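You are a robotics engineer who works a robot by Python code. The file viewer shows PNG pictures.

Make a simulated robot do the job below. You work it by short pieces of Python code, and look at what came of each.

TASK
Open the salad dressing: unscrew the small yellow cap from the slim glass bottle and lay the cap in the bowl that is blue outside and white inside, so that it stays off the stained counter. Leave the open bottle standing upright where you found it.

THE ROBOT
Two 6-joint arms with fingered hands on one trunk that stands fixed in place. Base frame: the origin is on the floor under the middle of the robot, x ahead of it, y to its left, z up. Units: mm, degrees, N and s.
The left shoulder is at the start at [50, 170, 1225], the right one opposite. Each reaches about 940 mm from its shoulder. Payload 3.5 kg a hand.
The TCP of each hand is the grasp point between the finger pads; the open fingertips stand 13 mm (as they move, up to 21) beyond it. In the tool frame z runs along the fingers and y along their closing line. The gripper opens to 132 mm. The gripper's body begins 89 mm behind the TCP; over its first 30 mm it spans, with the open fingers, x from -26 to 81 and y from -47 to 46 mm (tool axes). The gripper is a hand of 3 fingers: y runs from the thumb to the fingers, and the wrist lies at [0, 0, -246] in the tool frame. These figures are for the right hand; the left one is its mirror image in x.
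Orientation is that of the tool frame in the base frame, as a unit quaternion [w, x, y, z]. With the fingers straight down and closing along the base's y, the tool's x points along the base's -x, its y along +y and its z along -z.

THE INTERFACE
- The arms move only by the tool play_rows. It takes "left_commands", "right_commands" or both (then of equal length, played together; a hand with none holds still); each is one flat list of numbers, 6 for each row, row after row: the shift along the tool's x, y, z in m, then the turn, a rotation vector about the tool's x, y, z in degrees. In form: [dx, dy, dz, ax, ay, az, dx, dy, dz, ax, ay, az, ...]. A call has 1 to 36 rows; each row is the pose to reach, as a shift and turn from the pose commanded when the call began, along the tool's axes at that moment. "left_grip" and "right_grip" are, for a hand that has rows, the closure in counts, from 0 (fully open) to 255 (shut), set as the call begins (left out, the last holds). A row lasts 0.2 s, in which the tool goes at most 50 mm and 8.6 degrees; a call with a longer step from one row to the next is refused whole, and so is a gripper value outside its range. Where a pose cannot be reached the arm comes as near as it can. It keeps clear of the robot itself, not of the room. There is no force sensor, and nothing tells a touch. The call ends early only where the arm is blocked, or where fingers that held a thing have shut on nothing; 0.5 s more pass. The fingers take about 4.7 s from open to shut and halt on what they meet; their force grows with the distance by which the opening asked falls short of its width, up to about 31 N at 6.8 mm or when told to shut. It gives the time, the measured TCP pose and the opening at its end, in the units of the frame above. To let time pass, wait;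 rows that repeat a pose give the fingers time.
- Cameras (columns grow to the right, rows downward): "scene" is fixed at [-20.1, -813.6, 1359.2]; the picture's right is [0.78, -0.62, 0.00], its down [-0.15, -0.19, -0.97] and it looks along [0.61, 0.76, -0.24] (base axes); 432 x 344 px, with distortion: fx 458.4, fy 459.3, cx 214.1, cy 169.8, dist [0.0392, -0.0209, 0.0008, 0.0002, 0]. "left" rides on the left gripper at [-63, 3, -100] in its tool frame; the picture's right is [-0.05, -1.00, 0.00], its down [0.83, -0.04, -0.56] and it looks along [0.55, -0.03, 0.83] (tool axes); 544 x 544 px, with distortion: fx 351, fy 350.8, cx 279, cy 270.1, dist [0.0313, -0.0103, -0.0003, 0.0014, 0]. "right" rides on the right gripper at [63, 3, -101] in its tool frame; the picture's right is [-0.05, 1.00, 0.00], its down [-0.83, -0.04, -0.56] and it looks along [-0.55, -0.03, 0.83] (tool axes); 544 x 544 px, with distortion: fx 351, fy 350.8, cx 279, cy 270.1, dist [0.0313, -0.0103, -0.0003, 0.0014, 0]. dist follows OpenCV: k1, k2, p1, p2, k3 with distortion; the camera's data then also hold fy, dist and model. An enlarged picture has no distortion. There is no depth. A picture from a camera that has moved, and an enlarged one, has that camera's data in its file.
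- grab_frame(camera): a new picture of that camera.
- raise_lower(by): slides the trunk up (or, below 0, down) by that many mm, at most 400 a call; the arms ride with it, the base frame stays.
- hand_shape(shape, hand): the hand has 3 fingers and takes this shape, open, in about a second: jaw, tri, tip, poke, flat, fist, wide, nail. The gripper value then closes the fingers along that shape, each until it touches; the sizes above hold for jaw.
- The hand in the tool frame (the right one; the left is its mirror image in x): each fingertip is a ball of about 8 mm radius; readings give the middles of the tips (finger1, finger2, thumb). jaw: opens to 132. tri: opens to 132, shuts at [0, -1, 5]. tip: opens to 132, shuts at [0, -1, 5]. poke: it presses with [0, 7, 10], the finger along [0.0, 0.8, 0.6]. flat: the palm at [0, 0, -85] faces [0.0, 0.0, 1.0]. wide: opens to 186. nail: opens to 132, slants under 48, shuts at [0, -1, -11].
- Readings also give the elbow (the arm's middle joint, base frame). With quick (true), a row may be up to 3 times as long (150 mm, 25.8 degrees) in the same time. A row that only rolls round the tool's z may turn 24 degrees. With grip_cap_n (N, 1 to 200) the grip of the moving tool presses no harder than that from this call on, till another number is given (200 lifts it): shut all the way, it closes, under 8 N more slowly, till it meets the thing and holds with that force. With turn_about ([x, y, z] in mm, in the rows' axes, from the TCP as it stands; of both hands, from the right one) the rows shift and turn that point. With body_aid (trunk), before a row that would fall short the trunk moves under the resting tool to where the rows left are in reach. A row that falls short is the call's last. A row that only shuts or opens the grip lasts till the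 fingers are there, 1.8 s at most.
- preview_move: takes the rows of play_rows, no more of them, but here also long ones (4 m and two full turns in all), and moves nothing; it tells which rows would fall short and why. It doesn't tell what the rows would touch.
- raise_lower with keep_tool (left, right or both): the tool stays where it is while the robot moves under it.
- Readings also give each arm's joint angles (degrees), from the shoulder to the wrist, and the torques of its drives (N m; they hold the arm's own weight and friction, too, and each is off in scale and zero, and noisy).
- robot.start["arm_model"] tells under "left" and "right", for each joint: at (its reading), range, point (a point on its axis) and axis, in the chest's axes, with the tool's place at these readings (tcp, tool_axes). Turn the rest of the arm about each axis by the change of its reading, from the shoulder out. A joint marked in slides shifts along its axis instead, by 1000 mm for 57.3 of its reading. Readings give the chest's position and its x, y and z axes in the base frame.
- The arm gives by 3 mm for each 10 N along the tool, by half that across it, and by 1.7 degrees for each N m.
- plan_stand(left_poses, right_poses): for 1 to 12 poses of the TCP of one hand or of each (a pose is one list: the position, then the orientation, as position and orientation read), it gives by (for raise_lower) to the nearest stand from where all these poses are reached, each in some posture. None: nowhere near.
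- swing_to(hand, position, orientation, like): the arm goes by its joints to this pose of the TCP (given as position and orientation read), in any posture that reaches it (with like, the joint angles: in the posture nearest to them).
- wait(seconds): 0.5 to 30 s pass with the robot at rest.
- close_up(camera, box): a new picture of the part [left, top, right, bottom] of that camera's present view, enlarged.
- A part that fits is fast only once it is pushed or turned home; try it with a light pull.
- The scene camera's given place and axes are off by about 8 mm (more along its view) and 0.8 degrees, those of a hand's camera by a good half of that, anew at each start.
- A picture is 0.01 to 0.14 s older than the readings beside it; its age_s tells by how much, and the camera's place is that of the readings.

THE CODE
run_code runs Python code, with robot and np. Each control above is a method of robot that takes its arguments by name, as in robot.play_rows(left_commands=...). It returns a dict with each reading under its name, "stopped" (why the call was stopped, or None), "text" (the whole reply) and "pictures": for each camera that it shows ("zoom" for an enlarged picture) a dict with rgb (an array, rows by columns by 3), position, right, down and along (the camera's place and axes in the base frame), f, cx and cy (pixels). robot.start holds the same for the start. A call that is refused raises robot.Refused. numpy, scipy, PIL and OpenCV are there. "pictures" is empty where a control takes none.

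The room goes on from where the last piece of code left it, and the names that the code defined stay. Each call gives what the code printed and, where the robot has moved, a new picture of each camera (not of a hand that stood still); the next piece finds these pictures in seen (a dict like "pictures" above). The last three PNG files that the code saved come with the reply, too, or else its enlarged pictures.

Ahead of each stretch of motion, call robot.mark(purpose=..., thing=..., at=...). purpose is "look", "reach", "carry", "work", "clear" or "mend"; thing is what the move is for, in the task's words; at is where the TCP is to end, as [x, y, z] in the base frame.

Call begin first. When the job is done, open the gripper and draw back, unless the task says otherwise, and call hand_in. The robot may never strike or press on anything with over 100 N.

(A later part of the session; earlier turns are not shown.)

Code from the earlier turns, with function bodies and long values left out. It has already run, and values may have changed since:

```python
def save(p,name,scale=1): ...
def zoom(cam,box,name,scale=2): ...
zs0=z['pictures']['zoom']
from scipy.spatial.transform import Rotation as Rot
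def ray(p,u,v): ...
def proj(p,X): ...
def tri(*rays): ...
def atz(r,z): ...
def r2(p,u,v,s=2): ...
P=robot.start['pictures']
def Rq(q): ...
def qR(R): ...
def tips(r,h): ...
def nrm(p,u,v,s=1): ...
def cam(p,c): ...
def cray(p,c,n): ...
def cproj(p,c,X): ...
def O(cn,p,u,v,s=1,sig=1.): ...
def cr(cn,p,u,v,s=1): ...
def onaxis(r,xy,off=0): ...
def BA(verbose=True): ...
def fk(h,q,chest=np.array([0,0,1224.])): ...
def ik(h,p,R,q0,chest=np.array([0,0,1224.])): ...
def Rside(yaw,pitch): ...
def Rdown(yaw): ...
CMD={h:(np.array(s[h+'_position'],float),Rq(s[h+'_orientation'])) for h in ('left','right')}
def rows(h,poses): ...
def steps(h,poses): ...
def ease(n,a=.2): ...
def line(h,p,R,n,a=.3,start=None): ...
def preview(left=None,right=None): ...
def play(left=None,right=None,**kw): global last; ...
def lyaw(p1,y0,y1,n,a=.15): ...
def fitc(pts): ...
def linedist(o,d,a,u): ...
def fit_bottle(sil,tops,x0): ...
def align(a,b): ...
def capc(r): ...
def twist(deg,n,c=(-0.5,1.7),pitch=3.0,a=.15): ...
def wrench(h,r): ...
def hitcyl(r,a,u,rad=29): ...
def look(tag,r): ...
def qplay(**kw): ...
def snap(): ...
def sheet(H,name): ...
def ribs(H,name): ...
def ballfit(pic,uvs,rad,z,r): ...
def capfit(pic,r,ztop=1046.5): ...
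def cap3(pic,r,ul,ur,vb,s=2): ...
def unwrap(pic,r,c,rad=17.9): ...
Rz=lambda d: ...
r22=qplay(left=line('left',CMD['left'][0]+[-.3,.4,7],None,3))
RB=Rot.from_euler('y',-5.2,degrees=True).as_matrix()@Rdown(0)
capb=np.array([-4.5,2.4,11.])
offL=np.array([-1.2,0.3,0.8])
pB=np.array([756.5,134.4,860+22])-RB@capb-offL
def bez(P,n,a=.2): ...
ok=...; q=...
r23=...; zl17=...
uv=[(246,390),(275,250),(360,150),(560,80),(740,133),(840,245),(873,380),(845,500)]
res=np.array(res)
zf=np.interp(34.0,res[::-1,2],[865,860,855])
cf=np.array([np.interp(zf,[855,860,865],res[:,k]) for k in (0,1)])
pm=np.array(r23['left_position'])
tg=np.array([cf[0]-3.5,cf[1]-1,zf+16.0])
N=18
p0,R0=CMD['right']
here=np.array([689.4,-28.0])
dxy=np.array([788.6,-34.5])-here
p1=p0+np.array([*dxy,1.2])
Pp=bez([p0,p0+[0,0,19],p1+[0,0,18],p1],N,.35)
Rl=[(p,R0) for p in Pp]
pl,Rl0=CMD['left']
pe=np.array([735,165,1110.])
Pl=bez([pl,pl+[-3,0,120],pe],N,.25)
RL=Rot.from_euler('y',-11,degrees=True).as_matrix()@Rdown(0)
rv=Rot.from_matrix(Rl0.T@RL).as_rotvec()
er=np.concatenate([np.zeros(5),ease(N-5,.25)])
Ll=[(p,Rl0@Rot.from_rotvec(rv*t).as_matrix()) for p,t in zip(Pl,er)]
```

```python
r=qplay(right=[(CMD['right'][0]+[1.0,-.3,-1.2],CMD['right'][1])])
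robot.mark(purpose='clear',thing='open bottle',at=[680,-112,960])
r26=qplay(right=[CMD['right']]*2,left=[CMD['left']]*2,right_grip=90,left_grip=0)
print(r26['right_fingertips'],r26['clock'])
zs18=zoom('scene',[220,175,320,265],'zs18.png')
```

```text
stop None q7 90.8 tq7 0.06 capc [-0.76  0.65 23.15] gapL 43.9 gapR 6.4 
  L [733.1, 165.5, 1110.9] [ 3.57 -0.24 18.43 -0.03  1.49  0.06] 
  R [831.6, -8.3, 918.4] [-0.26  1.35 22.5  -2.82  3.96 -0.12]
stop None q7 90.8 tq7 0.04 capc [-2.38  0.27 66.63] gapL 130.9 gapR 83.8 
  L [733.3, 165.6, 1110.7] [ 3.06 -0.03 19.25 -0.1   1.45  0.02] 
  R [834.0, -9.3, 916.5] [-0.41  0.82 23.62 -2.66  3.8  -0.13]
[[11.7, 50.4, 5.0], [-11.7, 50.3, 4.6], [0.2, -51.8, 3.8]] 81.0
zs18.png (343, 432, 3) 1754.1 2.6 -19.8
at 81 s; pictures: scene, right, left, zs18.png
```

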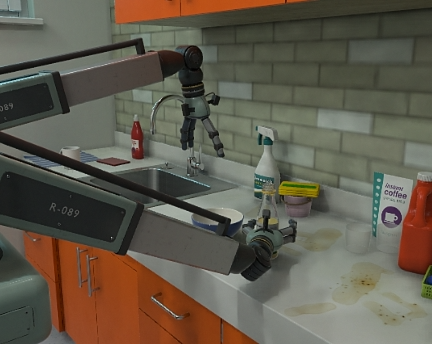

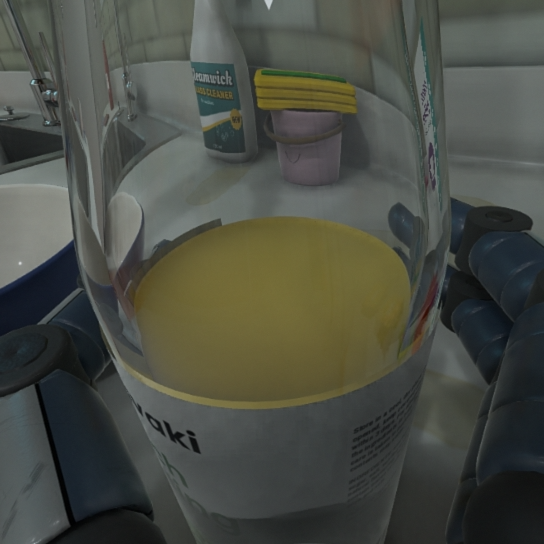

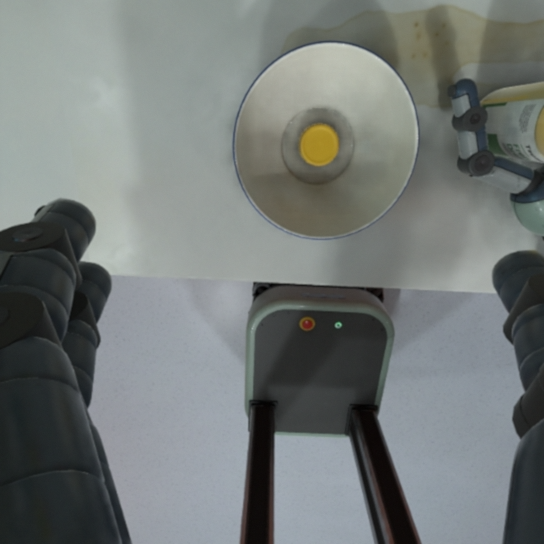

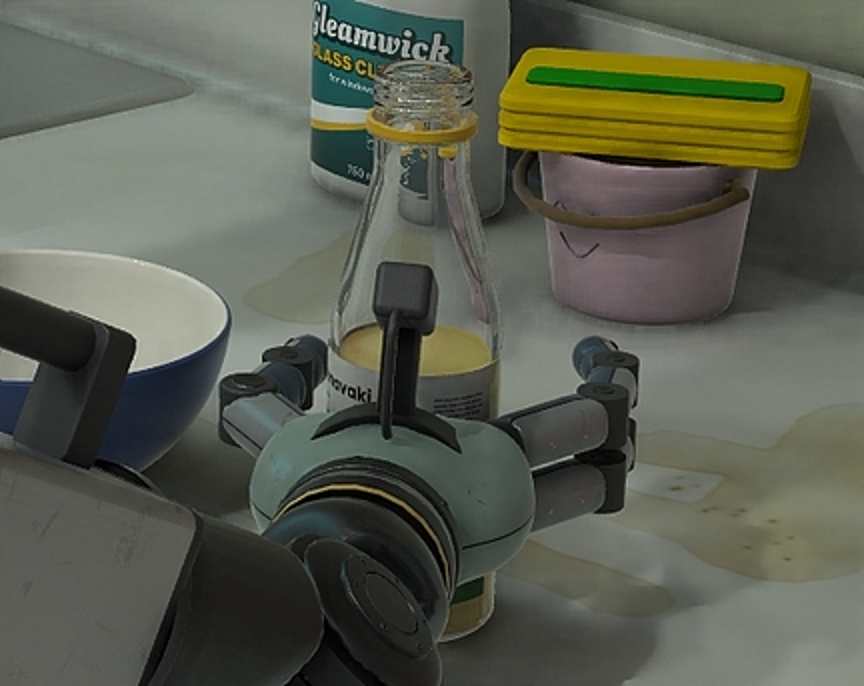

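```python
p0,R0=CMD['right'];zt=np.array([*R0[:2,2],0]);yt=np.array([*R0[:2,1],0])
pe=p0-200*zt-3*yt+[0,0,80]
Rl=[(p,R0) for p in bez([p0,p0-70*zt-4*yt+[0,0,22],pe],14,.3)]
preview(right=Rl)
robot.mark(purpose='clear',thing='open bottle',at=[float(v) for v in pe])
r27=qplay(right=Rl,right_grip=62)
zs19=zoom('scene',[180,160,310,270],'zs19.png',2)
save(np.hstack([zs0['rgb'],zs19['rgb']]),'cmp.png',2)
zr19=zoom('right',[130,0,440,330],'zr19.png',2)
g=robot.grab_frame(camera='scene')['pictures']['scene'];save(np.hstack([P['scene']['rgb'],g['rgb']]),'cmp2.png',2)
```

```text
right steps (np.float64(21.99555620603696), np.float64(0.0))
every row is in reach
right fingertips at the last pose, as now bent (base frame): [[701.0, -159.0, 1008.0], [702.0, -160.0, 984.0], [642.0, -77.0, 996.0]]
stop None q7 90.8 tq7 0.07 capc [-2.38  0.27 66.63] gapL 130.9 gapR 97.7 
  L [733.1, 165.4, 1110.8] [ 2.91 -0.28 18.97 -0.03  1.41  0.07] 
  R [671.1, -122.1, 998.4] [ 0.09 -0.04 24.67 -2.82  4.09  0.28]
zs19.png (343, 432, 3) 1435.2 119.3 30.6
zr19.png (544, 544, 3) 585.5 262.5 444.0
at 84 s; pictures: scene, right, cmp.png, zr19.png, cmp2.png
```

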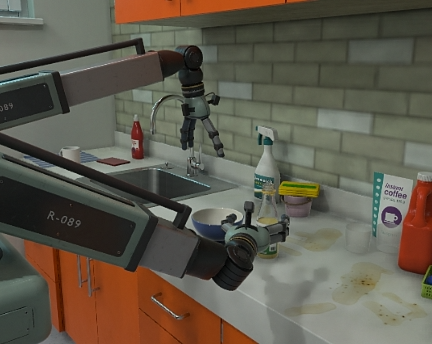

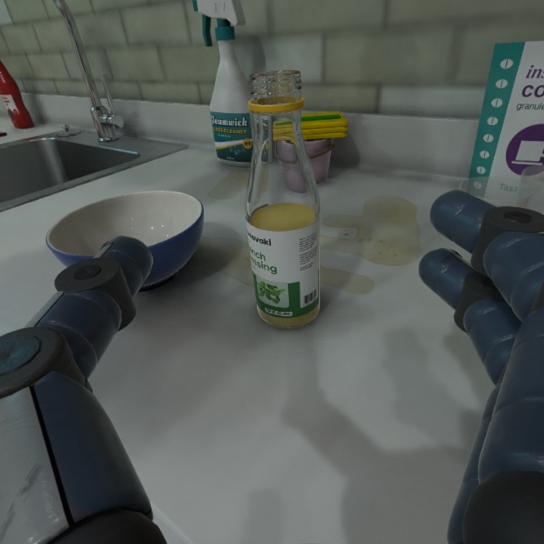

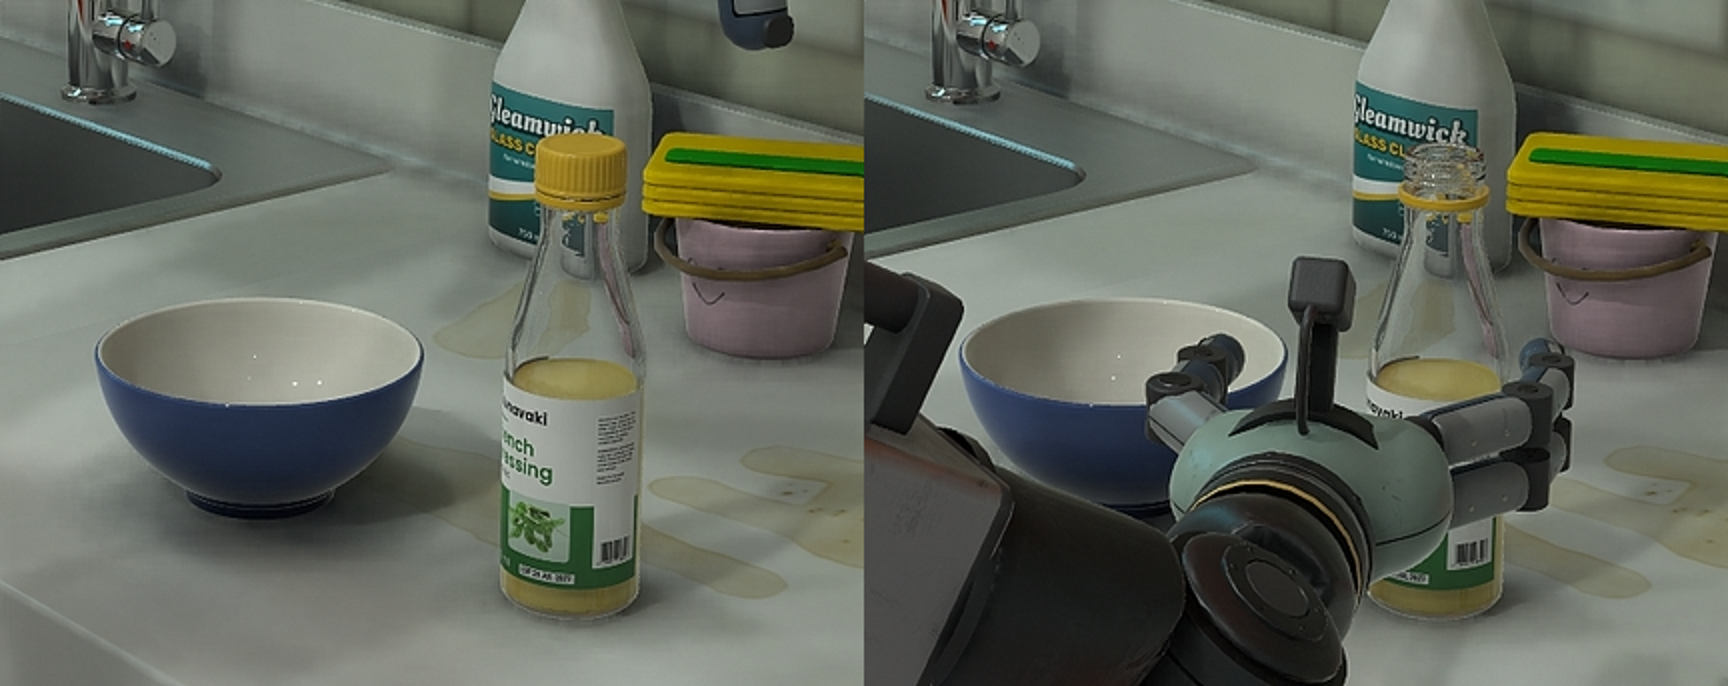

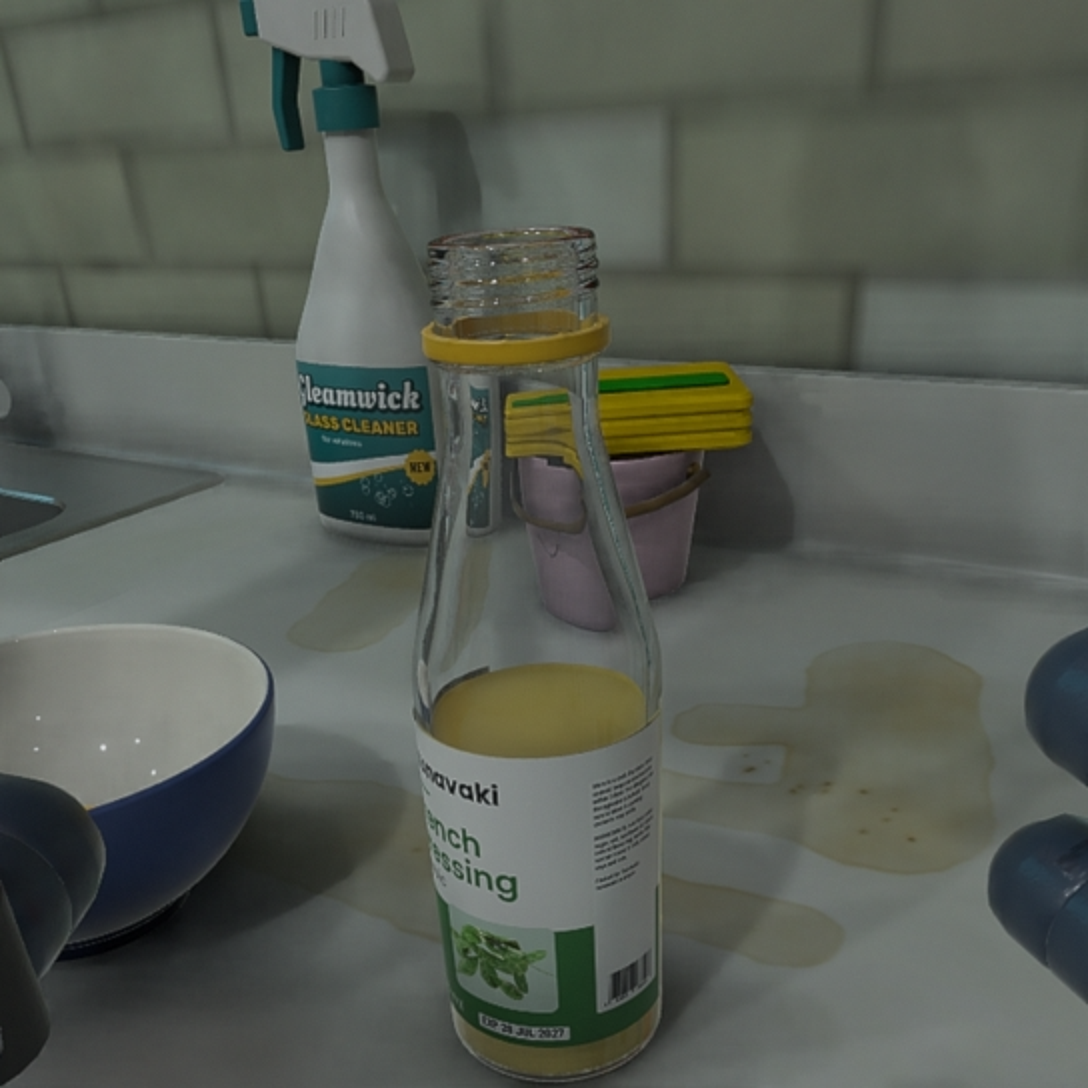

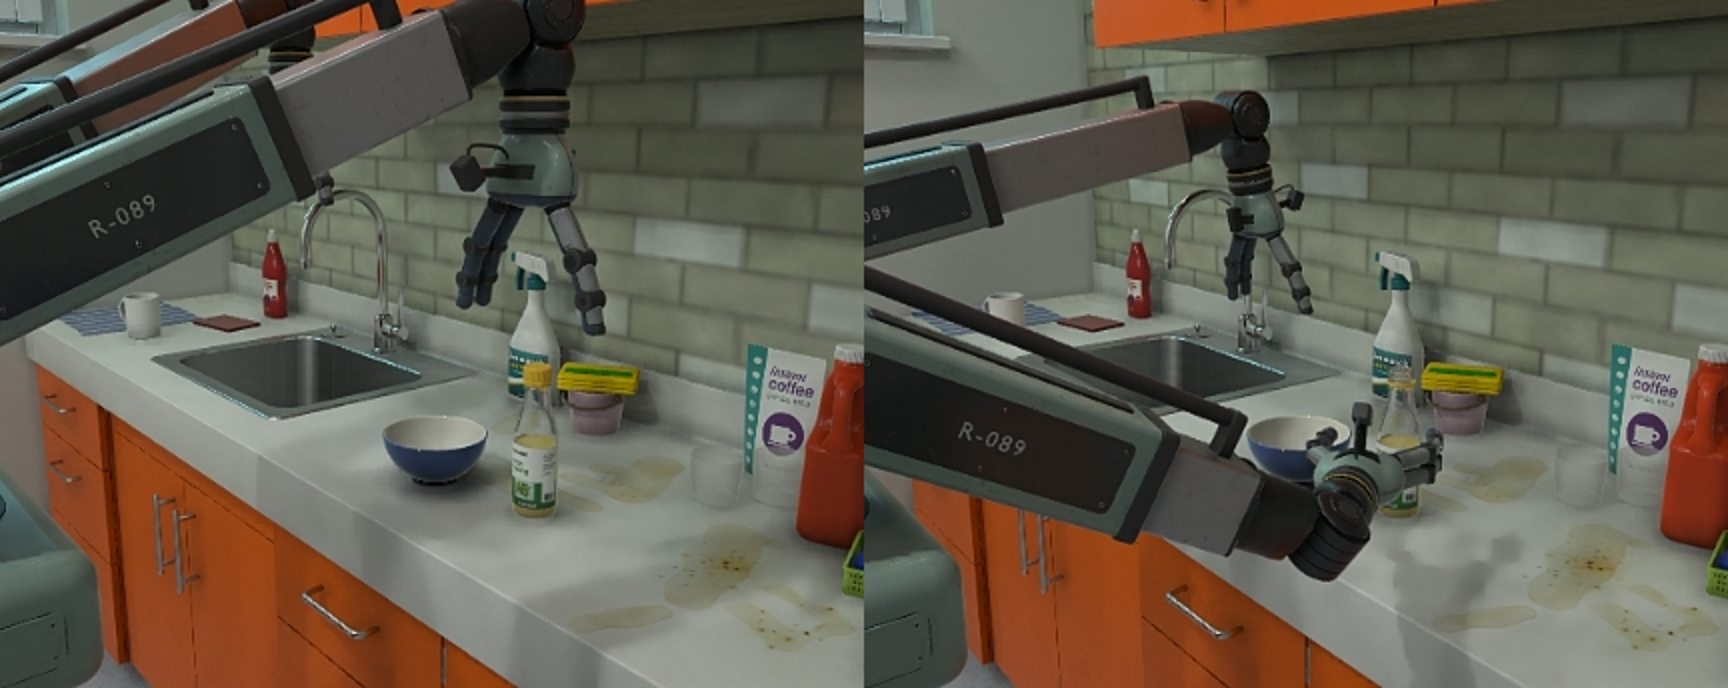

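Request:
hand_in()

```text
Handed in.
```

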